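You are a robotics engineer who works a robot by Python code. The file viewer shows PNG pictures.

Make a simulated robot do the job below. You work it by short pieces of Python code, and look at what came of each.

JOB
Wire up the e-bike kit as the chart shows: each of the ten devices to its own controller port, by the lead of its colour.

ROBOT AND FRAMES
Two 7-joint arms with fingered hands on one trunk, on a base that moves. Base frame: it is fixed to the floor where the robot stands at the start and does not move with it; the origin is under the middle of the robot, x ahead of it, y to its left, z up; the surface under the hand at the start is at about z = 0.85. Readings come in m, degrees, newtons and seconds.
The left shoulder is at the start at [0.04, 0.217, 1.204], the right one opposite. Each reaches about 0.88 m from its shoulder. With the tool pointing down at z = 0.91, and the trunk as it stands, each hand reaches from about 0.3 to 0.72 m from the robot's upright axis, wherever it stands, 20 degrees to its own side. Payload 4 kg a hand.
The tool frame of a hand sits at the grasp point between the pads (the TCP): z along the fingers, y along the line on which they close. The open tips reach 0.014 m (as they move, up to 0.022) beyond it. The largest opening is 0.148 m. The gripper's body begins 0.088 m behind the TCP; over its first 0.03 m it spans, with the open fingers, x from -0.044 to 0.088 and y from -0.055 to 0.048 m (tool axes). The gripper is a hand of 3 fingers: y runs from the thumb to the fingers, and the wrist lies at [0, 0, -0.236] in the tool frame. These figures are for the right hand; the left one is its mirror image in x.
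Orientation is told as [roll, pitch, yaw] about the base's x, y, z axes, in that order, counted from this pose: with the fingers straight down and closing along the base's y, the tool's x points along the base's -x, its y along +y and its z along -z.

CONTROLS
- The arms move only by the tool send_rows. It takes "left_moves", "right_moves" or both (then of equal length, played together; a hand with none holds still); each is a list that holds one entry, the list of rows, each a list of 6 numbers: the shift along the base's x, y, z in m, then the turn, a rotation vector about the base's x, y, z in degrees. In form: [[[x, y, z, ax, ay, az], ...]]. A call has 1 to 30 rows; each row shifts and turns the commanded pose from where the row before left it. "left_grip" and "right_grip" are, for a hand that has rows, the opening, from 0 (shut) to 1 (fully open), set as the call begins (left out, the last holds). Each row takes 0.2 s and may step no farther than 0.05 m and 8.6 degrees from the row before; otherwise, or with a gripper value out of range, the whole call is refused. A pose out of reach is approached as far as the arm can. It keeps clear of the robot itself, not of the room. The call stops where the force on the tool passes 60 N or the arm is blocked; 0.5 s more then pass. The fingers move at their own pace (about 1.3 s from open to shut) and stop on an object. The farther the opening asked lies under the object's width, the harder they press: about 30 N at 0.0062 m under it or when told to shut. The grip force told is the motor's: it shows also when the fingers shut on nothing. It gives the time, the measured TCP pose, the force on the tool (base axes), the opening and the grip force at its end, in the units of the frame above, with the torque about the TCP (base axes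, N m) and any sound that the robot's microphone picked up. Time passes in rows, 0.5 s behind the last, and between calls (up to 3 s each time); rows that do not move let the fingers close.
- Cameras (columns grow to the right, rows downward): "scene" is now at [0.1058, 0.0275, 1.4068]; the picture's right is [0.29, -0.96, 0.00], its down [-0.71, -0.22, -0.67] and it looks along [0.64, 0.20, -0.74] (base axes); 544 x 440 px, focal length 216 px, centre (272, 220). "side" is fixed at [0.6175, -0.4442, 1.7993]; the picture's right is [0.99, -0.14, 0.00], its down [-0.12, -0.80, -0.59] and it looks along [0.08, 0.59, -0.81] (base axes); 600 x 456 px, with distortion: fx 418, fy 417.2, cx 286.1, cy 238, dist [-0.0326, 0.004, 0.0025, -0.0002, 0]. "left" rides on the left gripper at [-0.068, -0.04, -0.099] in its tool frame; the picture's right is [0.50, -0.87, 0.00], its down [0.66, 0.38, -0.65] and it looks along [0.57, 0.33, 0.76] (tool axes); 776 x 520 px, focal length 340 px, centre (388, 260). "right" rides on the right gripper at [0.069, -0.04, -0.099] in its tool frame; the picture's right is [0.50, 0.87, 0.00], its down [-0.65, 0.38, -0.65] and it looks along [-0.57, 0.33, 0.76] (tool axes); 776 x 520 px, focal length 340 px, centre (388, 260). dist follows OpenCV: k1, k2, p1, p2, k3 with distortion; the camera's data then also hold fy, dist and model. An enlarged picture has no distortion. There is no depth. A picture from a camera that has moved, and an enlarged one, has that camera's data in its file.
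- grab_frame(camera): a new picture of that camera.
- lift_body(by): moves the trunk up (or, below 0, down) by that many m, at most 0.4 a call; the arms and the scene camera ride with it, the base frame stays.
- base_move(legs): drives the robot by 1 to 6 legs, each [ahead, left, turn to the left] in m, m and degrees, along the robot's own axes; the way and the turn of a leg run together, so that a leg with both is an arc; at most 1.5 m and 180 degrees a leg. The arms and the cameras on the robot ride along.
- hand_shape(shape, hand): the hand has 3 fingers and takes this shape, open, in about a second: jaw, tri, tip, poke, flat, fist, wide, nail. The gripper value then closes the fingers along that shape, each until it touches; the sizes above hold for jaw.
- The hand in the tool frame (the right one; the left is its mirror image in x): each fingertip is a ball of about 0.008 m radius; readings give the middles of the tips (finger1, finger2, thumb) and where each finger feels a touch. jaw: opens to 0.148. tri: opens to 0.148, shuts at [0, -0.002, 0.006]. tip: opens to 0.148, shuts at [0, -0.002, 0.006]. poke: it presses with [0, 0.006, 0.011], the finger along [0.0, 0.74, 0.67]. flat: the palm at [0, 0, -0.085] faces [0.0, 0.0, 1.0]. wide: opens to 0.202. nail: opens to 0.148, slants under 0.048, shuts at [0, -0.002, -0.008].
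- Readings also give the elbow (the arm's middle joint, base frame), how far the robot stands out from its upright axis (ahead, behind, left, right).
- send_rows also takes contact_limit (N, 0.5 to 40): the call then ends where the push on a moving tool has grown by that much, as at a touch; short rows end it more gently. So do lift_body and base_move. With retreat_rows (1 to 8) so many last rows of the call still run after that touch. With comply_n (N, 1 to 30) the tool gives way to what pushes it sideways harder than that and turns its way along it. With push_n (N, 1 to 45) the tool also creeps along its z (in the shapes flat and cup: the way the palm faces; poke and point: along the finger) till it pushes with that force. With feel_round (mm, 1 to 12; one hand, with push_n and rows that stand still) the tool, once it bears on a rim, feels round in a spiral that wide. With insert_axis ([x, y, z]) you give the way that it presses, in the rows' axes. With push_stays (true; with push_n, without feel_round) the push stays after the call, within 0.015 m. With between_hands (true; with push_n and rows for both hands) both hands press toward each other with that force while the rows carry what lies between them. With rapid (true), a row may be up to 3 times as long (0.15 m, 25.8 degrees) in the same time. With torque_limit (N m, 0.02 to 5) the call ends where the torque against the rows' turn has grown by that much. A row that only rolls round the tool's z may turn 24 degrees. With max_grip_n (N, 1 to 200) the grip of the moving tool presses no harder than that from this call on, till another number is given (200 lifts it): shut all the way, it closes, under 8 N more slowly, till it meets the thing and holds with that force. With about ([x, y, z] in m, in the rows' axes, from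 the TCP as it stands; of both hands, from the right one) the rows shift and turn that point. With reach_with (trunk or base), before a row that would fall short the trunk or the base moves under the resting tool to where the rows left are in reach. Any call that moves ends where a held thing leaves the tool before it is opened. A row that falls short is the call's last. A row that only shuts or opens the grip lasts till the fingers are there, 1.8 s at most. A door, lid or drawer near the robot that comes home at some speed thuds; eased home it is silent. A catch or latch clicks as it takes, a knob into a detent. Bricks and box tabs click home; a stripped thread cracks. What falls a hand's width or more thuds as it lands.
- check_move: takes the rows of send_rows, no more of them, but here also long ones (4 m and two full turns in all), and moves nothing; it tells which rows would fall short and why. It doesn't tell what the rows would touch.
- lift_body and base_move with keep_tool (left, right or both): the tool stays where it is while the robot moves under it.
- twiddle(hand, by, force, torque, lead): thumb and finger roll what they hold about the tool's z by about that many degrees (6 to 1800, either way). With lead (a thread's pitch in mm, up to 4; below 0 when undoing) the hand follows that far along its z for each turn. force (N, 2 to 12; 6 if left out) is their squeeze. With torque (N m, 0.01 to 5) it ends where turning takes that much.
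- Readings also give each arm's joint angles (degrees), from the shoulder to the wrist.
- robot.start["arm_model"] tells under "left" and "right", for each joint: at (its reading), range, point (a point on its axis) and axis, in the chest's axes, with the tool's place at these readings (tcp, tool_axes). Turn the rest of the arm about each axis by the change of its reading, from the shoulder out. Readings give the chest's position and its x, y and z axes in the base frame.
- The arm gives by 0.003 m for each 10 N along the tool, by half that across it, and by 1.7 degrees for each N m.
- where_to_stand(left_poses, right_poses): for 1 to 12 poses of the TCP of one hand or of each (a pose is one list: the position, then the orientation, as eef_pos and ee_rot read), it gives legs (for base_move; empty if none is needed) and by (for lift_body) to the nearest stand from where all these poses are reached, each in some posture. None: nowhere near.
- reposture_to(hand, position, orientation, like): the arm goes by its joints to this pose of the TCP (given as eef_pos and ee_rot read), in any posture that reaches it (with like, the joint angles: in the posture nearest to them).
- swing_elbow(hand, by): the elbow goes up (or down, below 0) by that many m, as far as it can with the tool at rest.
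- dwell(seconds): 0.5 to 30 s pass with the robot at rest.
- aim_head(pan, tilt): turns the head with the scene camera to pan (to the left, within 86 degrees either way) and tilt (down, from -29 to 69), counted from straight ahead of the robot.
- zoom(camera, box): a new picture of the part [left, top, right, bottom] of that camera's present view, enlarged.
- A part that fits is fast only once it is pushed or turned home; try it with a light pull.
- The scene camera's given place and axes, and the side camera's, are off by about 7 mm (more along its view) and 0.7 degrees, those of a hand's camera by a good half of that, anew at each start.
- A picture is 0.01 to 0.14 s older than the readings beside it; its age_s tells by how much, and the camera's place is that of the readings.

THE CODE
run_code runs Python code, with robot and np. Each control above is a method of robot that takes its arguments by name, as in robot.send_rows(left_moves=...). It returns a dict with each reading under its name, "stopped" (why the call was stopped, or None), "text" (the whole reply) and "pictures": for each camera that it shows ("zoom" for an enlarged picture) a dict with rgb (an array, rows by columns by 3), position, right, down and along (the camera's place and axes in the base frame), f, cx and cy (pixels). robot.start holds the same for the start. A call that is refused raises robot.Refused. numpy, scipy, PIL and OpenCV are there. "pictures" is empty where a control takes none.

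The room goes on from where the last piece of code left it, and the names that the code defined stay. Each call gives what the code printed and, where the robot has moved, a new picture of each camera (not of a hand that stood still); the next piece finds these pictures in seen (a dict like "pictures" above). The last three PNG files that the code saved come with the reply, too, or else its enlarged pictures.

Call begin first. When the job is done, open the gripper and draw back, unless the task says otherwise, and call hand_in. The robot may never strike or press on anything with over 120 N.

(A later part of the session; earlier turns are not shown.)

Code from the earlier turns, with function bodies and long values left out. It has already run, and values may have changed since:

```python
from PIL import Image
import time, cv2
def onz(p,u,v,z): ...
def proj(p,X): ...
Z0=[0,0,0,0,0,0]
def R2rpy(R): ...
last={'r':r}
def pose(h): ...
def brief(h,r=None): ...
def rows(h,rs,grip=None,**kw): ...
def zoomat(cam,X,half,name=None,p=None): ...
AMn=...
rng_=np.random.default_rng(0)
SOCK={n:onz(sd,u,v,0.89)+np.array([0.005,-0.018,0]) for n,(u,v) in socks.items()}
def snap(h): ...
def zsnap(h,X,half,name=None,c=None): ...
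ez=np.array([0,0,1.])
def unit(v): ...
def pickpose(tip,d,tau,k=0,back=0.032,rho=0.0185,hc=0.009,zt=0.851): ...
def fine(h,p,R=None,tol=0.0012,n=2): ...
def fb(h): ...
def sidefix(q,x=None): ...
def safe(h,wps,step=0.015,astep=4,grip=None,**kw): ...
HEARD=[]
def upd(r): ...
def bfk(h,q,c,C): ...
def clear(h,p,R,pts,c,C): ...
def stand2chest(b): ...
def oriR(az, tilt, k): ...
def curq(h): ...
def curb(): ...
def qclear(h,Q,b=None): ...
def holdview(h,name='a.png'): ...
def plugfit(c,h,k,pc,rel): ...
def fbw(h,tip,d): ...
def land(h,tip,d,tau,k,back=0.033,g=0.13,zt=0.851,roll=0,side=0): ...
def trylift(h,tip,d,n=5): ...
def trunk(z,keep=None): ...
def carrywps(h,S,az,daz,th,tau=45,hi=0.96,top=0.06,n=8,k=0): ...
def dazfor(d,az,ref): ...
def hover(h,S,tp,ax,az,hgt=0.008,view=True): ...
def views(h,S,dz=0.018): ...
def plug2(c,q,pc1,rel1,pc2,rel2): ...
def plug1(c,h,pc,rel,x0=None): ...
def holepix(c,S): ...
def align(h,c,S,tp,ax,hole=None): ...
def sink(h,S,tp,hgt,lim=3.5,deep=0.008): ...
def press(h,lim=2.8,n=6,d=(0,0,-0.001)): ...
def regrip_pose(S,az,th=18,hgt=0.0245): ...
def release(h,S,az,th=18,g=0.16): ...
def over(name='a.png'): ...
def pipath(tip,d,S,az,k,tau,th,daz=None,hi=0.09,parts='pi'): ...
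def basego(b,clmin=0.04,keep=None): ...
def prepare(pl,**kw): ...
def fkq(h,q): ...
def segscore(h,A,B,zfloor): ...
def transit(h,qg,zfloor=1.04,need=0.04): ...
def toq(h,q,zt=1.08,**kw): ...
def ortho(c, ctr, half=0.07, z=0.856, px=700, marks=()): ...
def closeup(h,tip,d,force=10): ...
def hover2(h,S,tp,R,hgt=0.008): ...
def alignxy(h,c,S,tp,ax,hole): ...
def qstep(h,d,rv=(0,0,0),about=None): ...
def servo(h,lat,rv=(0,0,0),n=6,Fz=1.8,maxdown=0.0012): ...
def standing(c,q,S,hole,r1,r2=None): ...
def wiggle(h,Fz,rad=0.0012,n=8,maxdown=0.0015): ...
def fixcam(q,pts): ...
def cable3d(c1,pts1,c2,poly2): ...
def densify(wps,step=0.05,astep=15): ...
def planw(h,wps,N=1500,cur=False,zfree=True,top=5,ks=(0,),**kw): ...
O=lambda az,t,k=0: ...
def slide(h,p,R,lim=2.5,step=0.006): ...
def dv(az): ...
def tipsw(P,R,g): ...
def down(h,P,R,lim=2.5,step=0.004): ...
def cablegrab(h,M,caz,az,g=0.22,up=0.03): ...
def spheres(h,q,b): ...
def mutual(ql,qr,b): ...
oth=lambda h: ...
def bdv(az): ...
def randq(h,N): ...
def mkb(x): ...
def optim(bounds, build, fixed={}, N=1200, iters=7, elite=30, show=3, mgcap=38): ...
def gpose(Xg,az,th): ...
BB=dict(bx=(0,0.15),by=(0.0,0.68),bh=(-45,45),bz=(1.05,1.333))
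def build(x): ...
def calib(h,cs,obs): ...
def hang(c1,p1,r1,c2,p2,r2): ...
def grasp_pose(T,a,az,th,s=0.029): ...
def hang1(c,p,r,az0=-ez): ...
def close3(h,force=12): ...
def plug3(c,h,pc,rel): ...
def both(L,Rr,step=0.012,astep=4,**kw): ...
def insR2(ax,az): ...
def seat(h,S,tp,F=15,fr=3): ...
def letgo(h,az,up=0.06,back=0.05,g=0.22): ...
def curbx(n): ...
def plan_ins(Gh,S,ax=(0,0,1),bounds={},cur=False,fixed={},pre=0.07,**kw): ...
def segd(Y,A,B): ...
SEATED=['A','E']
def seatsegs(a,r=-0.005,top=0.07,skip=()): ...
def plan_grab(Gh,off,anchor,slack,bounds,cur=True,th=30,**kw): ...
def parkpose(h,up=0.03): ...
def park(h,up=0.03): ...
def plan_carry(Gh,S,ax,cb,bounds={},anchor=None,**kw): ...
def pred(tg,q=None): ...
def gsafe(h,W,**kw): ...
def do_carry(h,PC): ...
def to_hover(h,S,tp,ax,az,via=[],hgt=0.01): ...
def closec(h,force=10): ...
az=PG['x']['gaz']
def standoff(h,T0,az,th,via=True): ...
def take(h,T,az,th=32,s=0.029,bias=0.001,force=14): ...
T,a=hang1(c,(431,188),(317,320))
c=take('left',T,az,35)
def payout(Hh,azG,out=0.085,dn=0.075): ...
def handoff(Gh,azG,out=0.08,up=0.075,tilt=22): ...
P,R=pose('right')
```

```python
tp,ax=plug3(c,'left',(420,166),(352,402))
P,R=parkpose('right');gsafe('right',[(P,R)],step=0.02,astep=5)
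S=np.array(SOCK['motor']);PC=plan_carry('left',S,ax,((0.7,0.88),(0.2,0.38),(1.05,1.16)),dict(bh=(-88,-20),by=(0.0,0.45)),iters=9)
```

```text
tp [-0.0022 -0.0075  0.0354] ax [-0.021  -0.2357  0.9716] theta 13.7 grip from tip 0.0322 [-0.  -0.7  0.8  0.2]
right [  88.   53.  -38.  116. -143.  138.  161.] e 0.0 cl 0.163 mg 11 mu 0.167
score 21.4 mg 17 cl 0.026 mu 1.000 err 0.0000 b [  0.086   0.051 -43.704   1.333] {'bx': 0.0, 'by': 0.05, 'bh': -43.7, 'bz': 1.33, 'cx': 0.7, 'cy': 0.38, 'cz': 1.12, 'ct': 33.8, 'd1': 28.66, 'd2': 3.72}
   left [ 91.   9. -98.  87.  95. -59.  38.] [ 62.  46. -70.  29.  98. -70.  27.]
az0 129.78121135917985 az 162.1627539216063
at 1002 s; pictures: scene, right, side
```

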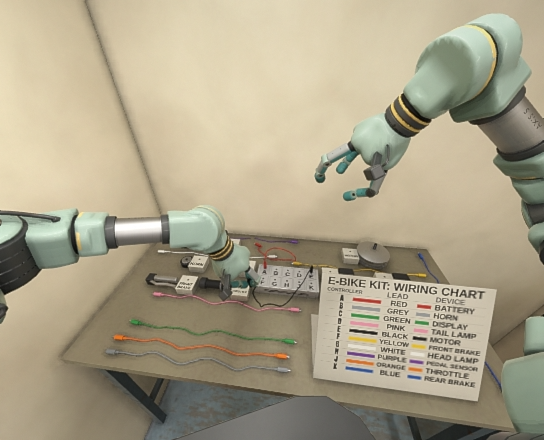

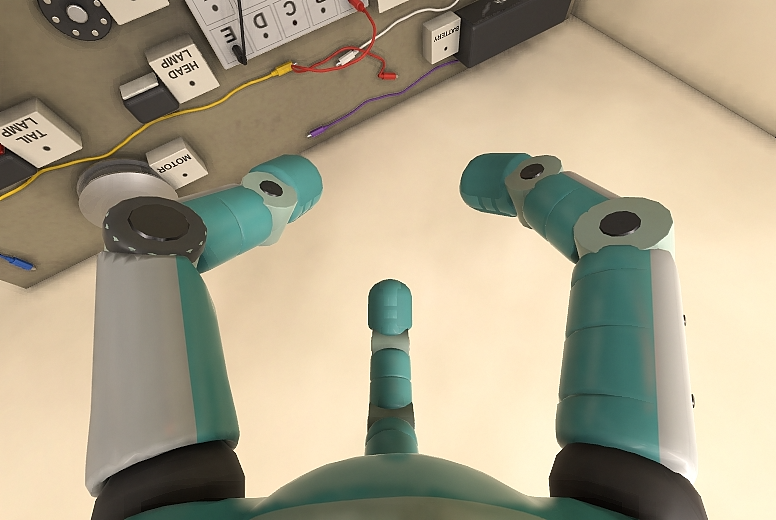

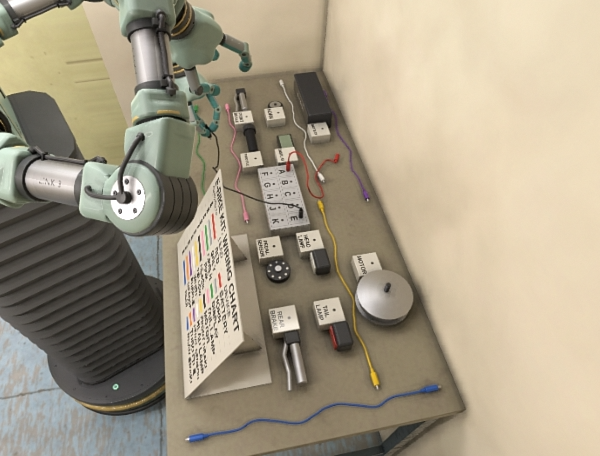

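```python
gsafe('left',[(np.array([0.62,0.42,1.12]),O(135,22)),(np.array([0.70,0.36,1.12]),O(145,22))],step=0.012,contact_limit=2)
b=curb();basego(np.r_[b[0],b[1],-35,b[3]],keep='left');fb('left')
PC=plan_carry('left',S,ax,((0.7,0.88),(0.2,0.38),(1.05,1.16)),dict(bh=(-88,-20),by=(0.0,0.45)),iters=9)
```

```text
left [ 88. -19. -81.  36. 108. -86.  19.] e 0.0 cl 0.09 mg 4 mu 0.062
right cl 0.187 z 1.369
base [  0.0577   0.3007 -34.       1.3268] None
  gap 0.0158 gf 14.3 F [-0.3, 0.4, 0.6] tips [[-0.011, 0.0063, 0.0046], [0.0087, 0.0051, 0.0048], [0.0007, -0.0132, 0.004]] touch [[-0.0064, 0.0037, 0.0041], [0.0034, 0.0027, 0.0032], [0.0006, -0.0069, 0.005]]
score 46.6 mg 38 cl 0.063 mu 1.000 err 0.0000 b [  0.081   0.136 -64.122   1.29 ] {'bx': 0.0, 'by': 0.14, 'bh': -64.12, 'bz': 1.29, 'cx': 0.83, 'cy': 0.2, 'cz': 1.12, 'ct': 14.81, 'd1': 0.07, 'd2': -0.26}
   left [ 103.   53. -109.   84.  115.  -83.   54.] [ 60.  76. -85.  52. 115. -62.  20.]
az0 145.17818337243176 az 144.9916539434855
at 1021 s; pictures: scene, right, left, side
```

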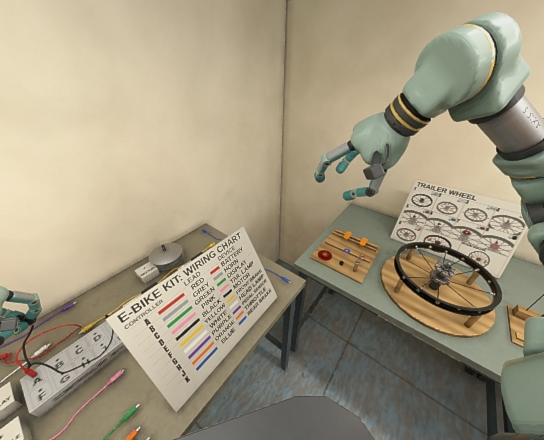

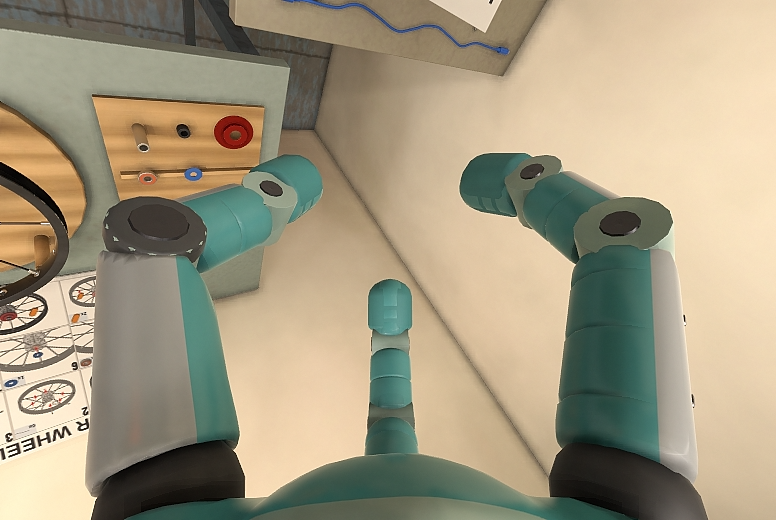

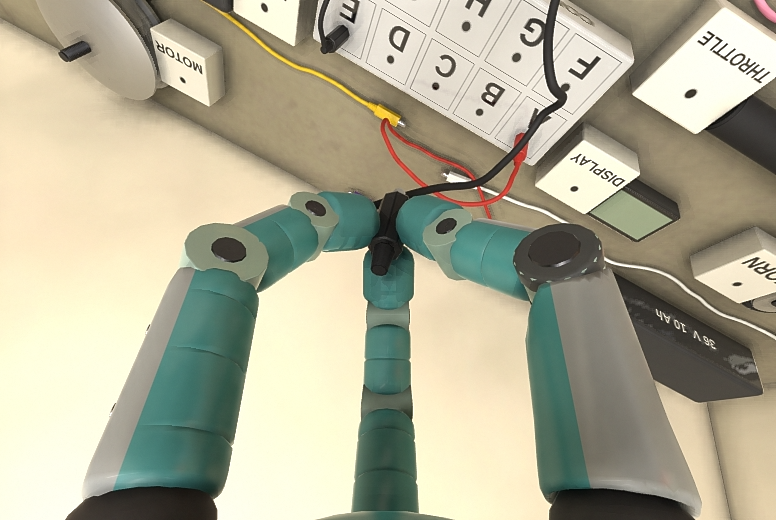

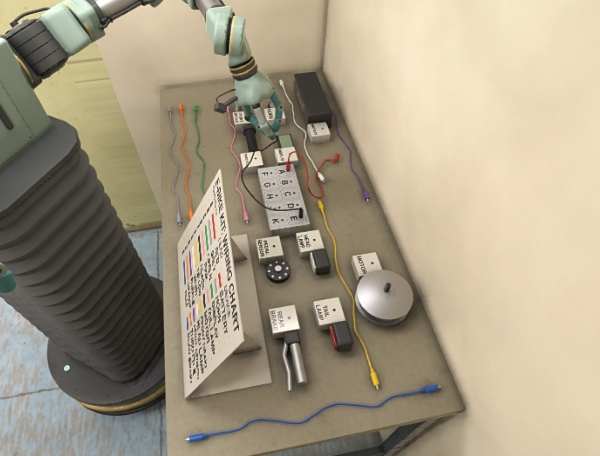

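```python
def held(h):
    T=last['r'].get(h+'_touch') or [];return sum(bool(t) for t in T)==3
def do_carry(h,PC):
    st=PC['steps'];r=gsafe(h,[st[0][h],st[1][h]],step=0.012,contact_limit=2.5)
    if r['stopped']: raise Exception('stopped')
    basego(st[-1]['b'],keep=h);trunk(st[-1]['b'][3],h);print(curq(h),st[5]['q'+h].round(0),qclear(h,curq(h)[None])[0])
def to_hover(h,S,tp,ax,az,via=[],hgt=0.01,force=None):
    Ri=insR2(ax,az);Pi=np.array(S)+[0,0,hgt]-Ri@tp
    r=gsafe(h,list(via)+[(Pi+[0,0,0.06],Ri),(Pi,Ri)],step=0.01,contact_limit=2.5)
    if not r['stopped']:
        if force: rows(h,[Z0]*4,grip=0,max_grip_n=force)
        fine(h,Pi,Ri,tol=0.0007)
    brief(h);fb(h)
    c=zsnap(h,np.array(S)+[0,0,0.018],130,'a.png');print('hole',proj(c,S),'pin',proj(c,c['P']+c['R']@(tp-0.00275*ax)),'rel',proj(c,c['P']+c['R']@(tp-0.048*ax)));return c
do_carry('left',PC);c=to_hover('left',S,tp,ax,PC['az'],[PC['steps'][6]['left']],force=22)
```

```text
left [ 87.  34. -78.  50. 108. -98.  45.] e 0.0 cl 0.087 mg 38 mu 0.48
right cl 0.187 z 1.37
base [  0.0798   0.1395 -64.4      1.3246] None
trunk [0.0807, 0.1354, 1.2903] None
[ 122.5  106.9  -99.3   92.6  119.2 -121.    54.7] [  86.  108.  -78.   92.  119. -101.   45.] [0.1067]
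left [ 63.  79. -84.  55. 113. -67.  23.] e 0.0 cl 0.071 mg 43 mu 0.557
left t 1054.0 pos [0.9211, 0.093, 0.933] rot [13.3, 1.3, -125.0] F [0.4, 0.6, -0.6] gap 0.0146 gf 22.2 stop None
  gap 0.0146 gf 22.2 F [0.4, 0.6, -0.6] tips [[-0.01, 0.0056, 0.0033], [0.0086, 0.0042, 0.0033], [-0.0009, -0.0118, 0.0036]] touch [[-0.0059, 0.0034, 0.0046], [0.0052, 0.0022, 0.0035], [-0.0003, -0.0068, 0.0046]]
hole [409.8463 188.9764] pin [390.269  250.5971] rel [322.4336 486.0257]
at 1054 s; pictures: scene, right, left, side, a.png
```

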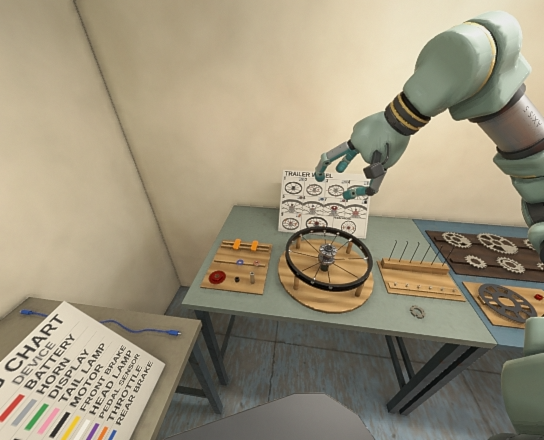

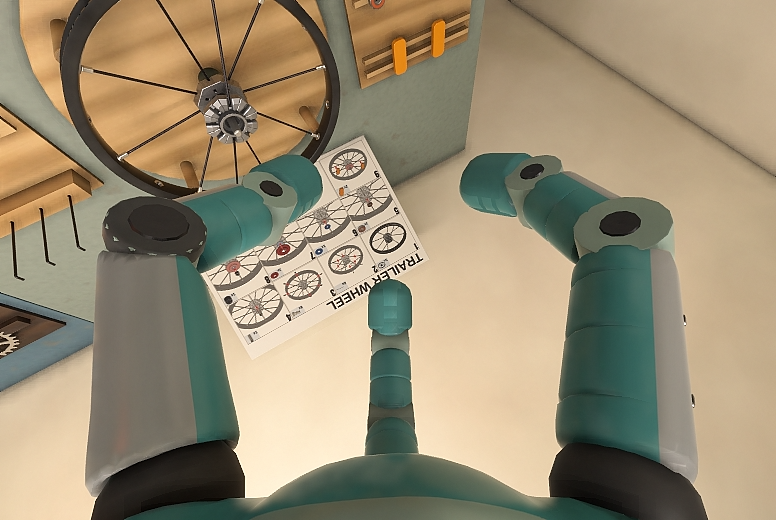

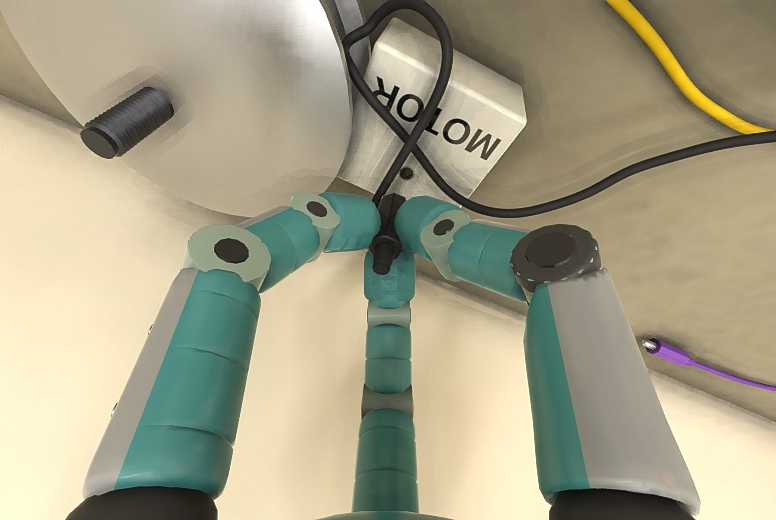

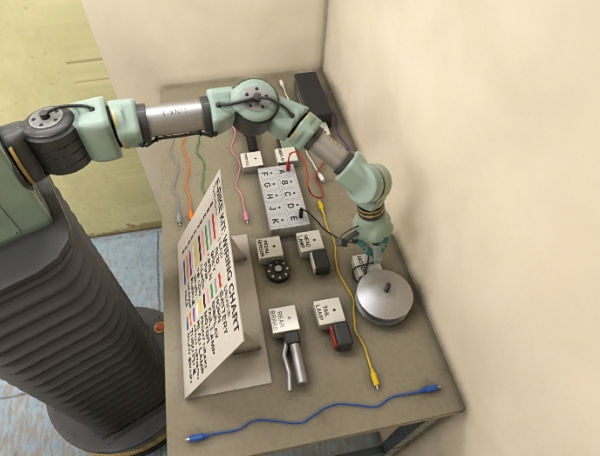

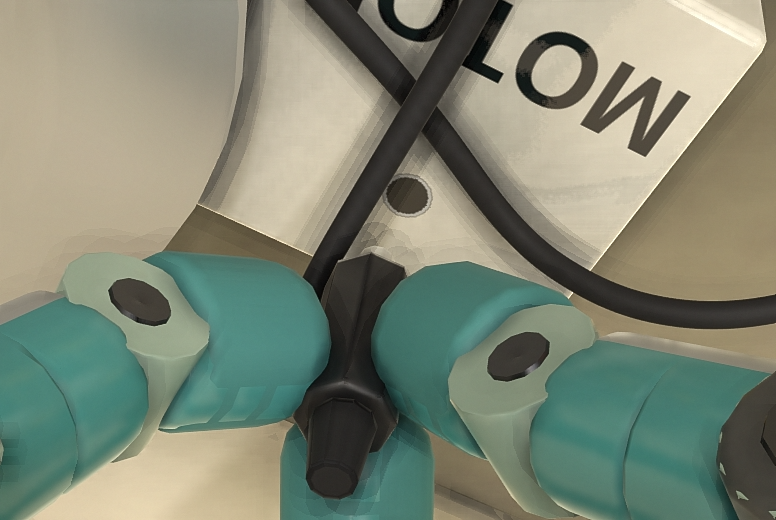

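```python
h='left';tp,ax=plug3(c,h,(375,262),(331,478))
hg=align(h,c,S,tp,ax,(407.5,195));u=unit((onz(c,450,160,S[2]+0.002)-onz(c,407.5,195,S[2]))*[1,1,0]);print(u,hg)
P,R=pose(h);Pl=P-[0,0,hg-0.002]
safe(h,[(Pl,R),(Pl+u*0.011,R),(Pl+[0,0,0.002],R)],step=0.003,contact_limit=2);fine(h,Pl+[0,0,0.003],R,tol=0.0006)
c=zsnap(h,S+[0,0,0.018],130,'a.png');print(proj(c,S),proj(c,c['P']+c['R']@(tp-0.00275*ax)));fb(h)
```

```text
tp [-0.0006 -0.0039  0.0372] ax [ 0.0132 -0.1347  0.9908] theta 7.8 grip from tip 0.0332 [ 0.  -1.1  1.3  0.2]
hole px [407.5 195. ] vs map [0.0012 0.0002 0.    ] tip-hole [ 0.0043 -0.0012  0.0104] tilt [ 1.5  5.8 -0. ]
[-0.9733  0.2295  0.    ] 0.010381447106244557
[403.7066 193.5695] [389.9 217.2]
  gap 0.0146 gf 22.1 F [-0.4, 0.5, -0.1] tips [[-0.01, 0.0056, 0.0033], [0.0086, 0.0042, 0.0033], [-0.0009, -0.0118, 0.0036]] touch [[-0.0056, 0.0027, 0.0049], [0.0056, 0.0023, 0.0037], [-0.0001, -0.0062, 0.0048]]
at 1059 s; pictures: scene, left, side, a.png
```

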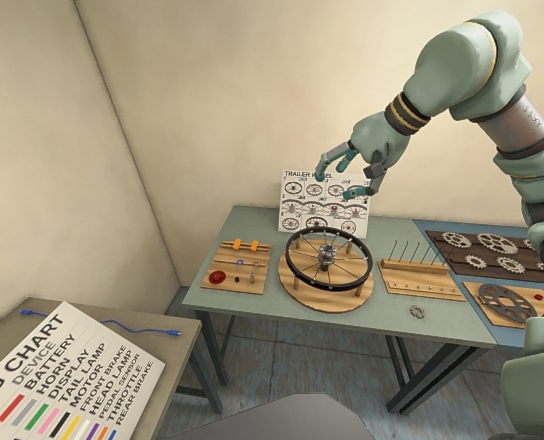

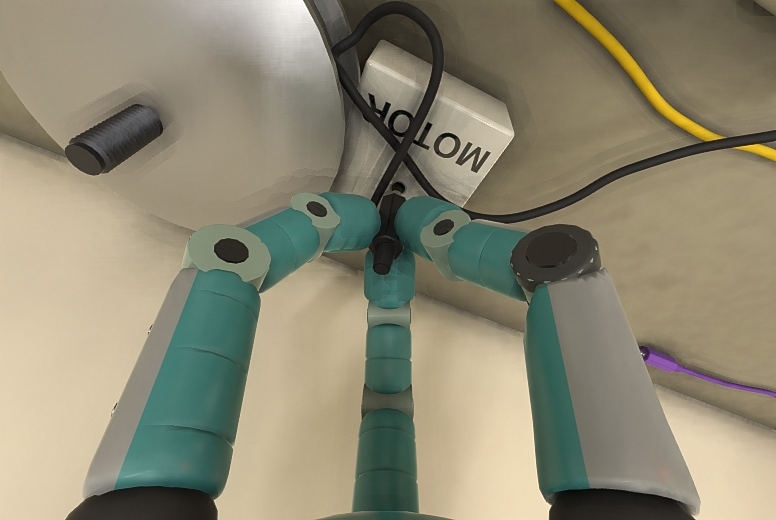

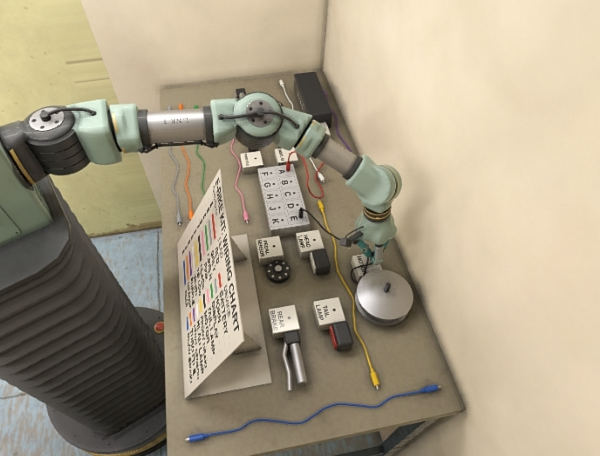

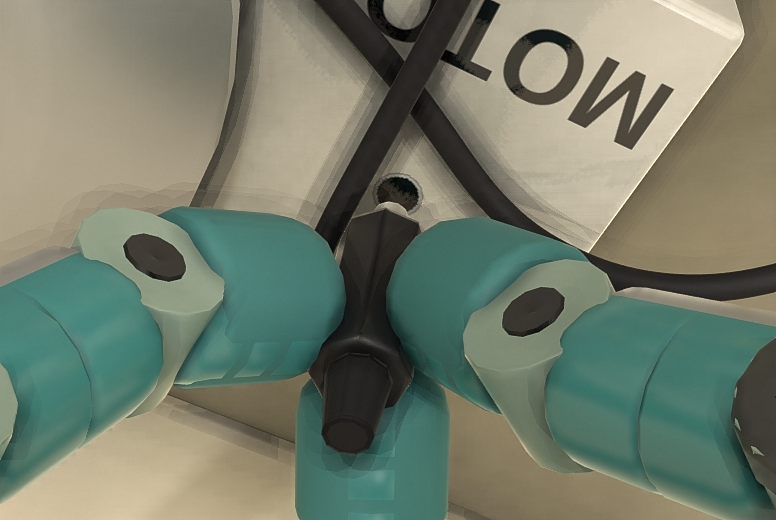

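```python
rows(h,[Z0]*3,grip=0,max_grip_n=26)
hg=alignxy(h,c,S,tp,ax,(399,193));sink(h,S,tp,hg,lim=3)
def seat(h,S,tp,F=15,fr=3):
    n=len(HEARD);r=rows(h,[Z0]*5,push_n=F,insert_axis=[0,0,-1],feel_round=fr);P,R=pose(h)
    print([l for l in r['text'].split('\n') if 'first touch' in l],'tip rel',P+R@tp-S,r[h+'_force']);fb(h);return any('snap' in str(x) for x in HEARD[n:])
ok=seat(h,S,tp);c=holdview(h,'a.png');print(ok)
```

```text
vs map [ 0.0003 -0.0007  0.    ] pin centre - hole [-0.0006 -0.0008  0.0081]
stop stopped in row 9 (left hand): the force on the tool changed by as much tip rel [ 0.0015  0.0005 -0.0054] F [0.97, -0.15, 0.2]
  gap 0.015 gf 26.0 F [1.4, -0.4, 0.4] tips [[-0.01, 0.0056, 0.0033], [0.0086, 0.0042, 0.0033], [-0.0001, -0.0115, 0.0042]] touch [[-0.0062, 0.0037, 0.0039], [0.0056, 0.0018, 0.0027], [-0.0001, -0.007, 0.004]]
   HEARD snap
STOP stopped in row 5 (left hand): it sank and bears again, or is held from two sides; the commanded pose is now the measured one
['the left tool went since the first touch: [0.0015, -0.0002, -0.0064]'] tip rel [ 0.0002  0.0007 -0.0137] [-1.3, -0.1, 6.0]
  gap 0.0153 gf 26.4 F [-1.3, -0.1, 6.0] tips [[-0.0104, 0.0076, 0.0041], [0.0086, 0.0042, 0.0033], [-0.0007, -0.0108, 0.004]] touch [[-0.006, 0.0039, 0.0036], [0.005, 0.002, 0.0035], [0.0001, -0.0071, 0.0042]]
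True
at 1068 s; pictures: scene, left, side, a.png
```

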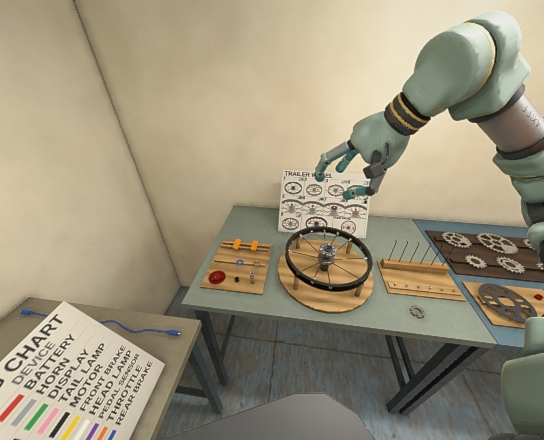

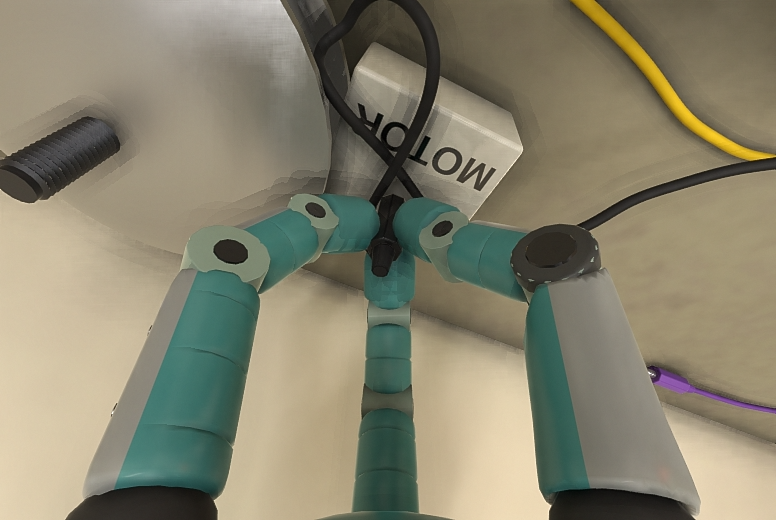

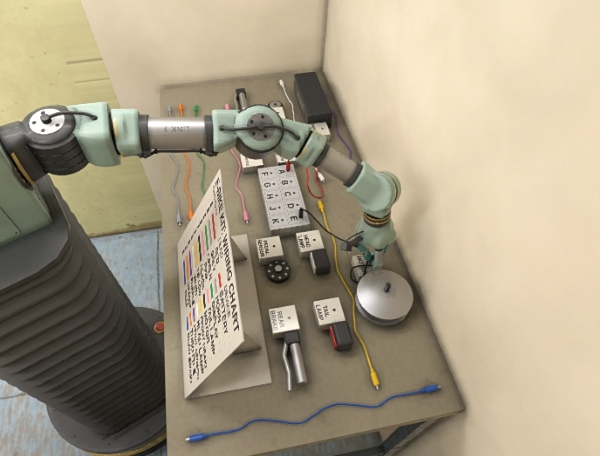

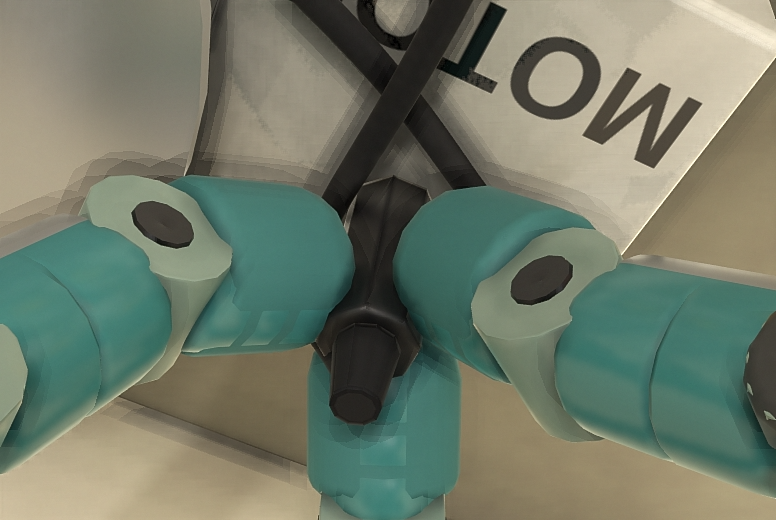

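```python
def letgo(h,g=0.2,up=0.09):
    rows(h,[Z0]*2,grip=0.13);rows(h,[Z0]*2,grip=g);P,R=pose(h)
    r=safe(h,[(P+[0,0,0.035],R),(P+[0,0,up],R)],step=0.007,contact_limit=2.5);brief(h)
letgo('left');SEATED.append('motor')
P,R=pose('left');gsafe('left',[(P+[-0.08,0.08,0.12],O(150,25))],step=0.015);trunk(1.333)
gsafe('left',[parkpose('left')],step=0.025,astep=6)
basego(np.array([0.06,0.36,10,1.333]));upd(robot.aim_head(pan=0,tilt=40))
def survey(name='a.png',ctr=(0.78,0.45),half=0.27,z=0.853,px=900):
    q=sidefix(zoomat('side',np.r_[ctr,z],half*330));im=ortho(q,ctr,half,z,px);Image.fromarray(im).save(name);return q
q=survey();q2=survey('b.png',(0.76,0.0),0.3)
```

```text
left t 1075.2 pos [0.9221, 0.0939, 0.9968] rot [7.7, -0.5, -124.6] F [0.3, 0.3, 0.2] gap 0.0284 gf 0.1 stop None
left [ 89. 109. -83.  99. 107. -88.  51.] e 0.0 cl 0.085 mg 38 mu 0.562
trunk [0.0815, 0.1353, 1.3315] None
left [ 111.   63.  -72.  116.  132. -107.   66.] e 0.0 cl 0.156 mg 21 mu 0.441
left cl 0.019 z 1.366
Traceback (most recent call last):
  File "code163", line 7, in <module>
    basego(np.array([0.06,0.36,10,1.333]));upd(robot.aim_head(pan=0,tilt=40))
    ~~~~~~^^^^^^^^^^^^^^^^^^^^^^^^^^^^^^^^
  File "code75", line 9, in basego
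    if cl.min()<clmin: raise Exception('base path not clear for '+h)
                       ^^^^^^^^^^^^^^^^^^^^^^^^^^^^^^^^^^^^^^^^^^^^^
Exception: base path not clear for left
at 1085 s; pictures: scene, right, left, side
```

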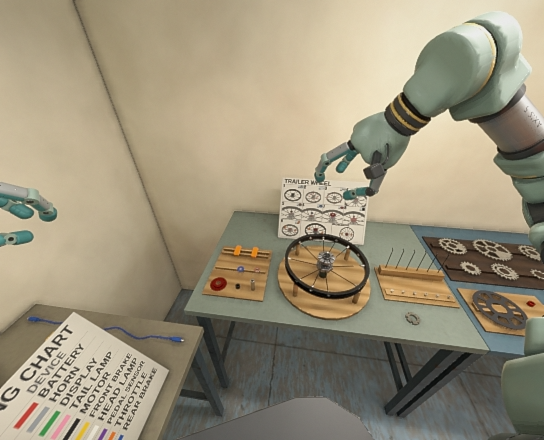

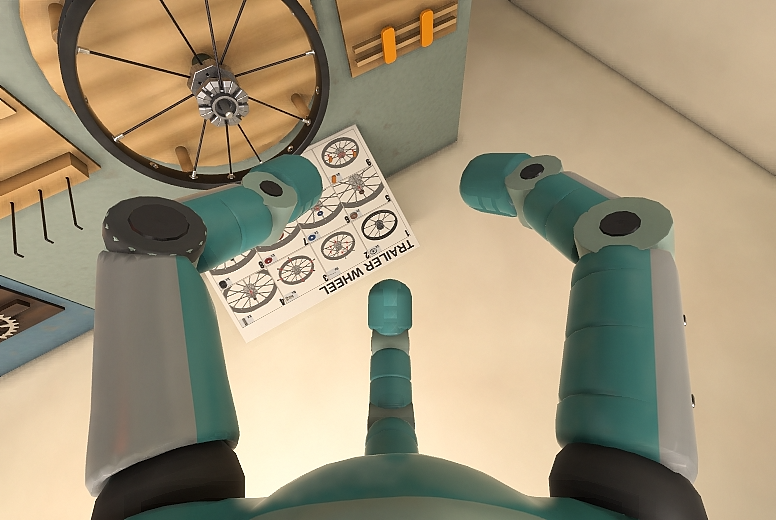

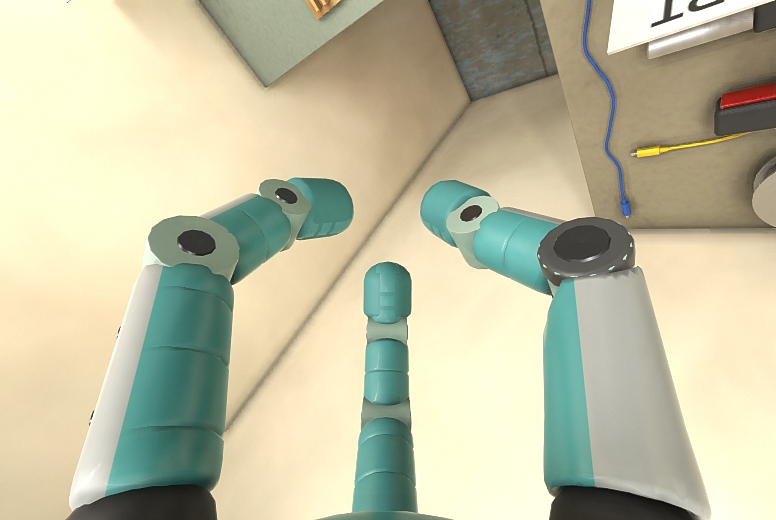

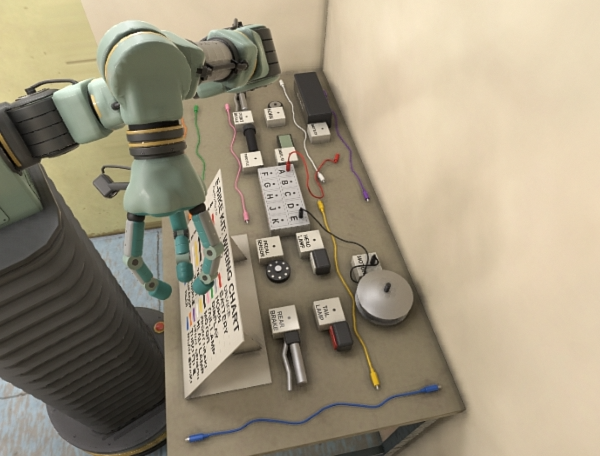

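```python
def findpark(h):
    s=1 if h=='left' else -1;b=np.array([-1.0,0.3,0,1.333]);m=AMn[h]
    Q=np.array([140,20,-90,100,100*s,-100*s,50.])+rng_.normal(size=(20000,7))*30
    for it in range(6):
        Q=np.clip(Q,m['rg'][:,0]+18,m['rg'][:,1]-18);B=np.tile(b,(len(Q),1));X,r=spheres(h,Q,B);c_,C_=stand2chest(B);p,R,pts,_=bfk(h,Q,c_,C_)
        rad=(np.linalg.norm(X[:,:,:2]-b[:2],axis=-1)+r).max(1);low=(X[:,:,2]-r).min(1);cl=clear(h,p,R,pts,c_,C_);side=((X[:,:,1]-b[1])*s-r).min(1)
        sc=-rad-3*np.maximum(1.24-low,0)-3*np.maximum(0.05-cl,0)-3*np.maximum(0.08-side,0)-0.5*np.maximum(R[:,2,2]+0.6,0)-np.maximum(p[:,2]-1.42,0)-0.0003*np.abs(Q[:,6]-50)
        o=np.argsort(-sc)[:50];best=Q[o[0]];Q=np.vstack([Q[o],Q[rng_.choice(o,6000)]+rng_.normal(size=(6000,7))*12*0.7**it])
    i=o[0];print(h,best.round(0),'rad',rad[i].round(3),'low',low[i].round(3),cl[i].round(3),(p[i]-[-1,0.3,0]).round(3),R2rpy(R[i]).round(0),(pts[i,3]-[-1,0.3,0]).round(2));return best
PARK={h_:findpark(h_) for h_ in ['left','right']};print(last['r']['stands out'])
```

```text
left [ 152.   30. -129.  113.  146.  -76.   51.] rad 0.518 low 1.32 0.13 [0.445 0.147 1.341] [  15.    7. -121.] [0.21 0.38 1.62]
right [152.   7.  14. 126. -24. 101.  48.] rad 0.415 low 1.395 0.05 [-0.077 -0.286  1.414] [  -5.    5. -162.] [ 0.19 -0.27  1.67]
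[0.525, 0.276, 0.601, 0.595]
at 1085 s; pictures: none, as the robot has not moved
```

```python
PARK={'left':np.array([148,30,-125,113,142,-76,50.]),'right':np.array([148,30,-125,113,-142,76,20.])}
def park(h):
    if np.abs(curq(h)-PARK[h]).max()>12: transit(h,PARK[h])
park('left');park('right');print(last['r']['stands out'])
basego(np.array([0.06,0.36,30,1.333]));upd(robot.aim_head(pan=-20,tilt=42))
def survey(name='a.png',ctr=(0.78,0.45),half=0.27,z=0.853,px=900):
    q=sidefix(zoomat('side',np.r_[ctr,z],half*330));im=ortho(q,ctr,half,z,px);Image.fromarray(im).save(name);return q
q=survey();q2=survey('b.png',(0.76,0.0),0.3)
```

```text
transit score 0.085 [[148.0, 30.0, -125.0, 113.0, 142.0, -76.0, 50.0]]
transit score 0.085 [[148.0, 30.0, -125.0, 113.0, -142.0, 76.0, 20.0]]
[0.633, 0.276, 0.457, 0.458]
left cl 0.128 z 1.336
right cl 0.139 z 1.487
base [ 0.0554  0.3576 28.      1.3293] None
at 1099 s; pictures: scene, right, left, side, a.png, b.png
```

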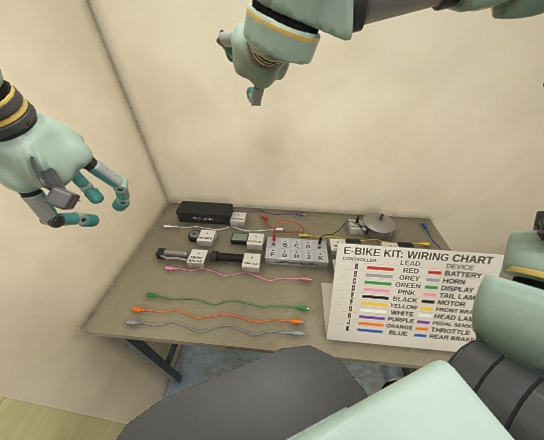

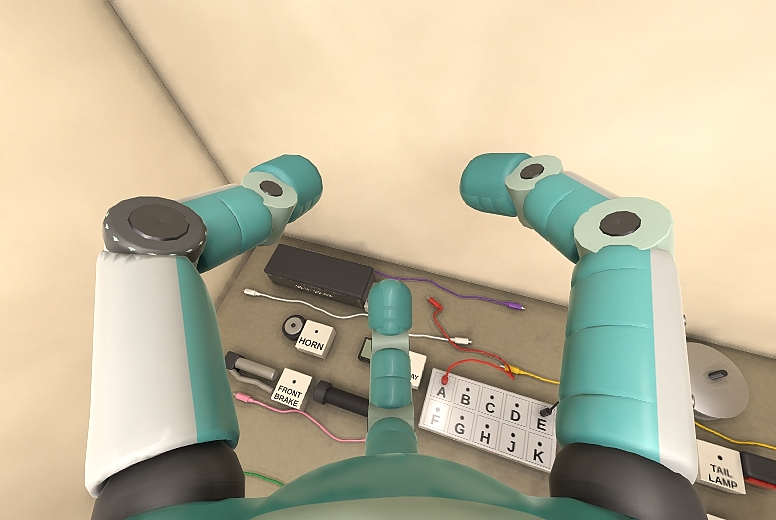

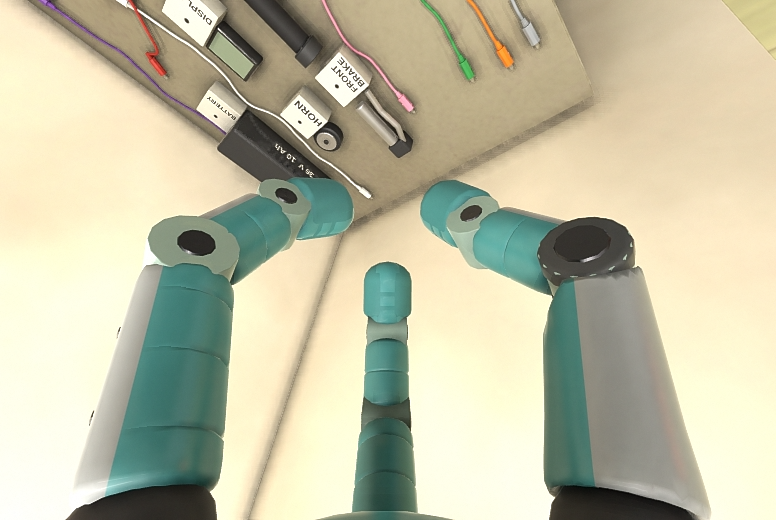

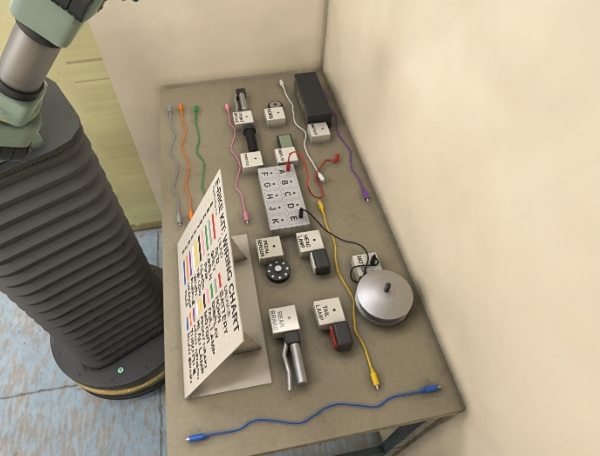

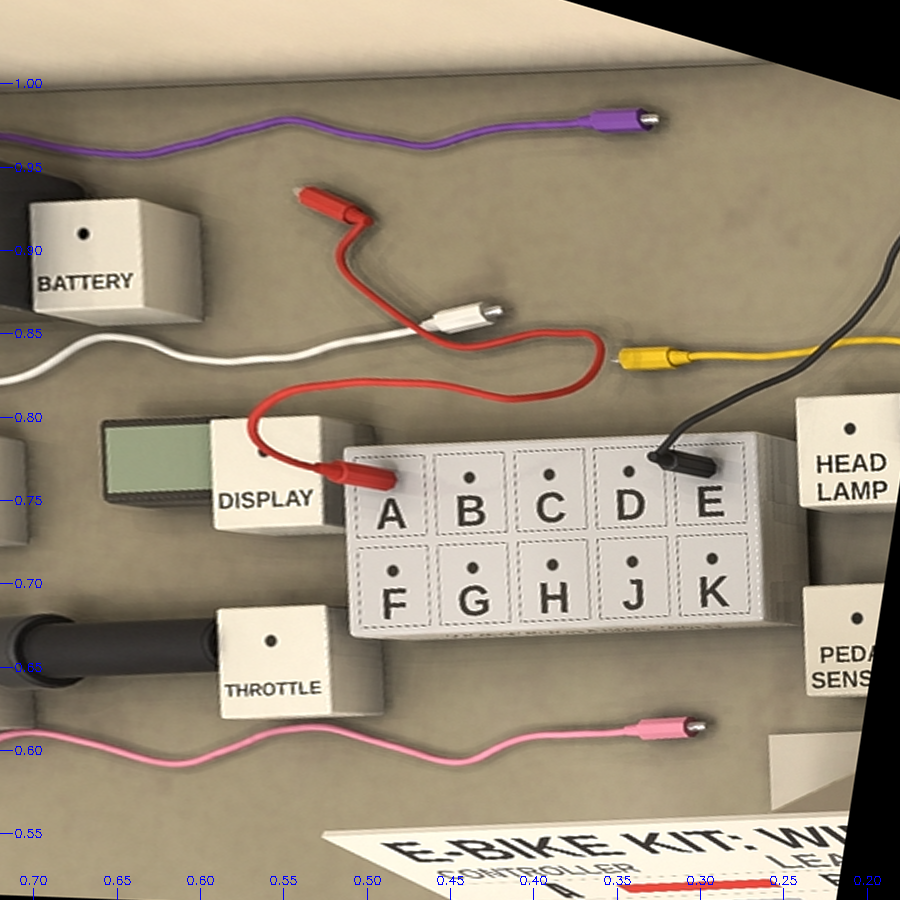

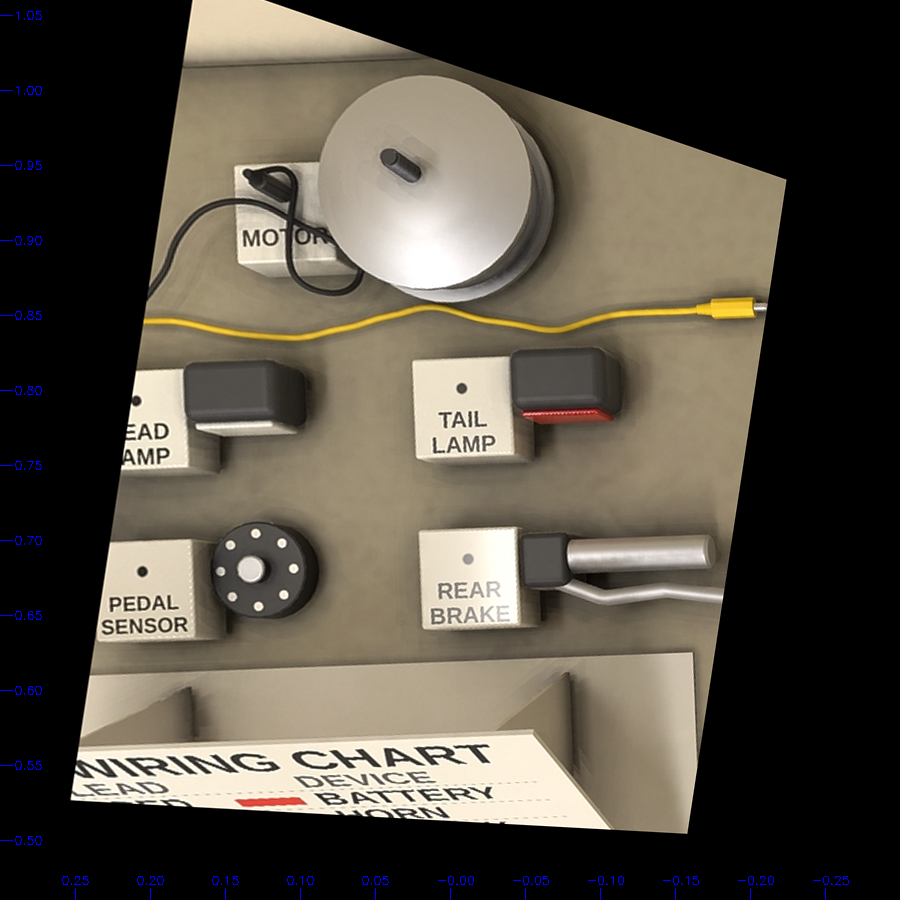

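```python
PARK['right']=np.array([148,30,-125,113,-38,76,-60.])
def cpose(M,az,tau,g=0.13,zt=0.851):
    return pickpose(np.r_[M[:2],zt],dv(az),tau,back=0,rho=0.0085+g*0.148*0.47,zt=zt)[0],O(az,-tau)
def plan_pick(h,M,az,zt=0.851,top=None,bounds={},taus=(38,48),**kw):
    def build(x):
        b=mkb(x);n=len(b);P=cpose(M,az,43,zt=zt)[0];R=oriR(az+x['da'],-x['tau'],0);sg=seatsegs(h)
        st=[dict(b=b,**{h:(P+[0,0,0.12],R)}),dict(b=b,allow=0.02,**{h:(P,R)}),dict(b=b,**{h:(P+[0,0,0.12],R)})]
        if top is not None: st+=[dict(b=b,**{h:((P+[0,0,0.12]+top)/2,R)}),dict(b=b,**{h:(np.array(top),R)})]
        return st,-0.1*np.abs(x['da'])
    r=optim(dict(dict(BB,bh=(-30,80),da=(-8,8),tau=taus),**bounds),build,**kw);r['az']=az+r['x']['da'];return r
def plan_grab(Gh,L,anchor,slack,bounds,cur=True,th=34,fwd=0.025,off=None,**kw):
    Hh=oth(Gh)
    def build(x):
        n=len(x['gx']);b=curbx(n) if cur else mkb(x);Xg=np.c_[x['gx'],x['gy'],x['gz']]
        X1=Xg-(np.array(off) if off is not None else fwd*bdv(x['haz'])-[0,0,L]);RH=oriR(x['haz'],x['ht'],0);Pg=gpose(Xg,x['gaz'],th)
        sg=seatsegs(Gh)+seatsegs(Hh)
        if anchor is not None:
            mid=(X1+anchor)/2-[0,0,0.02];X0=X1+(mid-X1)*0.3;sg+=[(Gh,X0,mid,-0.005),(Gh,mid,anchor,-0.005)]
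        st=[dict(b=b,segs=sg,**{Hh:(X1,RH),Gh:(Pg[0]-Pg[1][:,:,2]*0.06+bdv(x['gaz'])*0.012,Pg[1])}),dict(b=b,segs=sg,**{Gh:Pg})]
        ex=np.zeros(n) if anchor is None else -np.maximum(np.linalg.norm(X1-anchor,axis=1)-slack,0)*800
        for s_ in SEATED: ex-=np.maximum(0.06-segd(Xg[:,None]-[0,0,0.03],np.array(SOCK[s_]),np.array(SOCK[s_])+[0,0,0.07])[:,0],0)*500
        return st,ex
    return optim(bounds if cur else dict(BB,**bounds),build,**kw)
M=np.array([0.850,0.398]);PP=plan_pick('right',M,97,top=np.array([0.76,0.45,1.12]),iters=6)
GB=dict(gx=(0.52,0.75),gy=(0.36,0.65),gz=(0.96,1.05),haz=(80,170),ht=(-80,-35),gaz=(80,170),bh=(-10,45),by=(0.25,0.55),bz=(1.25,1.333),bx=(0,0.06))
PG=plan_grab('left',0.175,np.array(SOCK['A'])+[0,0,0.04],0.27,GB,cur=False,iters=7)
```

```text
score 47.0 mg 42 cl 0.061 mu 1.000 err 0.0000 b [ 0.078  0.281 69.952  1.249] {'bx': 0.0, 'by': 0.28, 'bh': 69.95, 'bz': 1.25, 'da': -0.1, 'tau': 38.57}
   right [ 55.  96. -78.  66. -54.  66. -96.] [ 58. 105. -58.  94. -77.  70. -62.]
score 40.3 mg 47 cl 0.061 mu 0.047 err 0.0000 b [0.041 0.446 7.638 1.297] {'bx': 0.03, 'by': 0.45, 'bh': 7.64, 'bz': 1.3, 'gx': 0.61, 'gy': 0.55, 'gz': 0.96, 'haz': 90.59, 'ht': -51.14, 'gaz': 90.62}
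   left [ 80.  30. -88.  71. -89.  78.  95.] [ 75.  24. -88.  69. -91.  73.  98.]
   right [ 81.  32. -78.  88. -87.  62. -52.] [ 81.  32. -78.  88. -87.  62. -52.]
at 1099 s; pictures: none, as the robot has not moved
```

```python
def goto_pick(h,PP):
    s=PP['steps'];trunk(1.333);basego(s[0]['b']);toq(h,s[0]['q'+h]);trunk(s[0]['b'][3],h);gsafe(h,[s[0][h]],step=0.02,grip=0.13)
def hoverpick(h,M,az,tau,zt=0.851,g=0.13,up=0.02):
    P,R=cpose(M,az,tau,g,zt);r=gsafe(h,[(P+[0,0,0.06],R),(P+[0,0,up],R)],step=0.01,grip=g,contact_limit=2.5);fine(h,P+[0,0,up],R)
    c=snap(h);cz=zsnap(h,np.r_[M[:2],zt],170,None,c)
    im=ortho(cz,M,0.05,zt+0.002,520,marks=[(M,0.002)]);Image.fromarray(np.hstack([cz['rgb'],im])).save('a.png');return cz
goto_pick('right',PP);c=hoverpick('right',M,PP['az'],PP['x']['tau'])
```

```text
left cl 0.131 z 1.336
right cl 0.139 z 1.487
base [ 0.0771  0.2856 69.8     1.3298] None
transit score 0.057 [[51.0, 97.0, -74.0, 66.0, -55.0, 66.0, -95.0]]
trunk [0.0835, 0.2856, 1.2487] None
right [ 47.  97. -73.  66. -52.  65. -97.] e 0.0 cl 0.063 mg 48 mu 0.472
right [  38.   88.  -79.   57.  -34.   58. -111.] e 0.0 cl 0.046 mg 45 mu 0.466
at 1116 s; pictures: scene, right, left, side, a.png
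```

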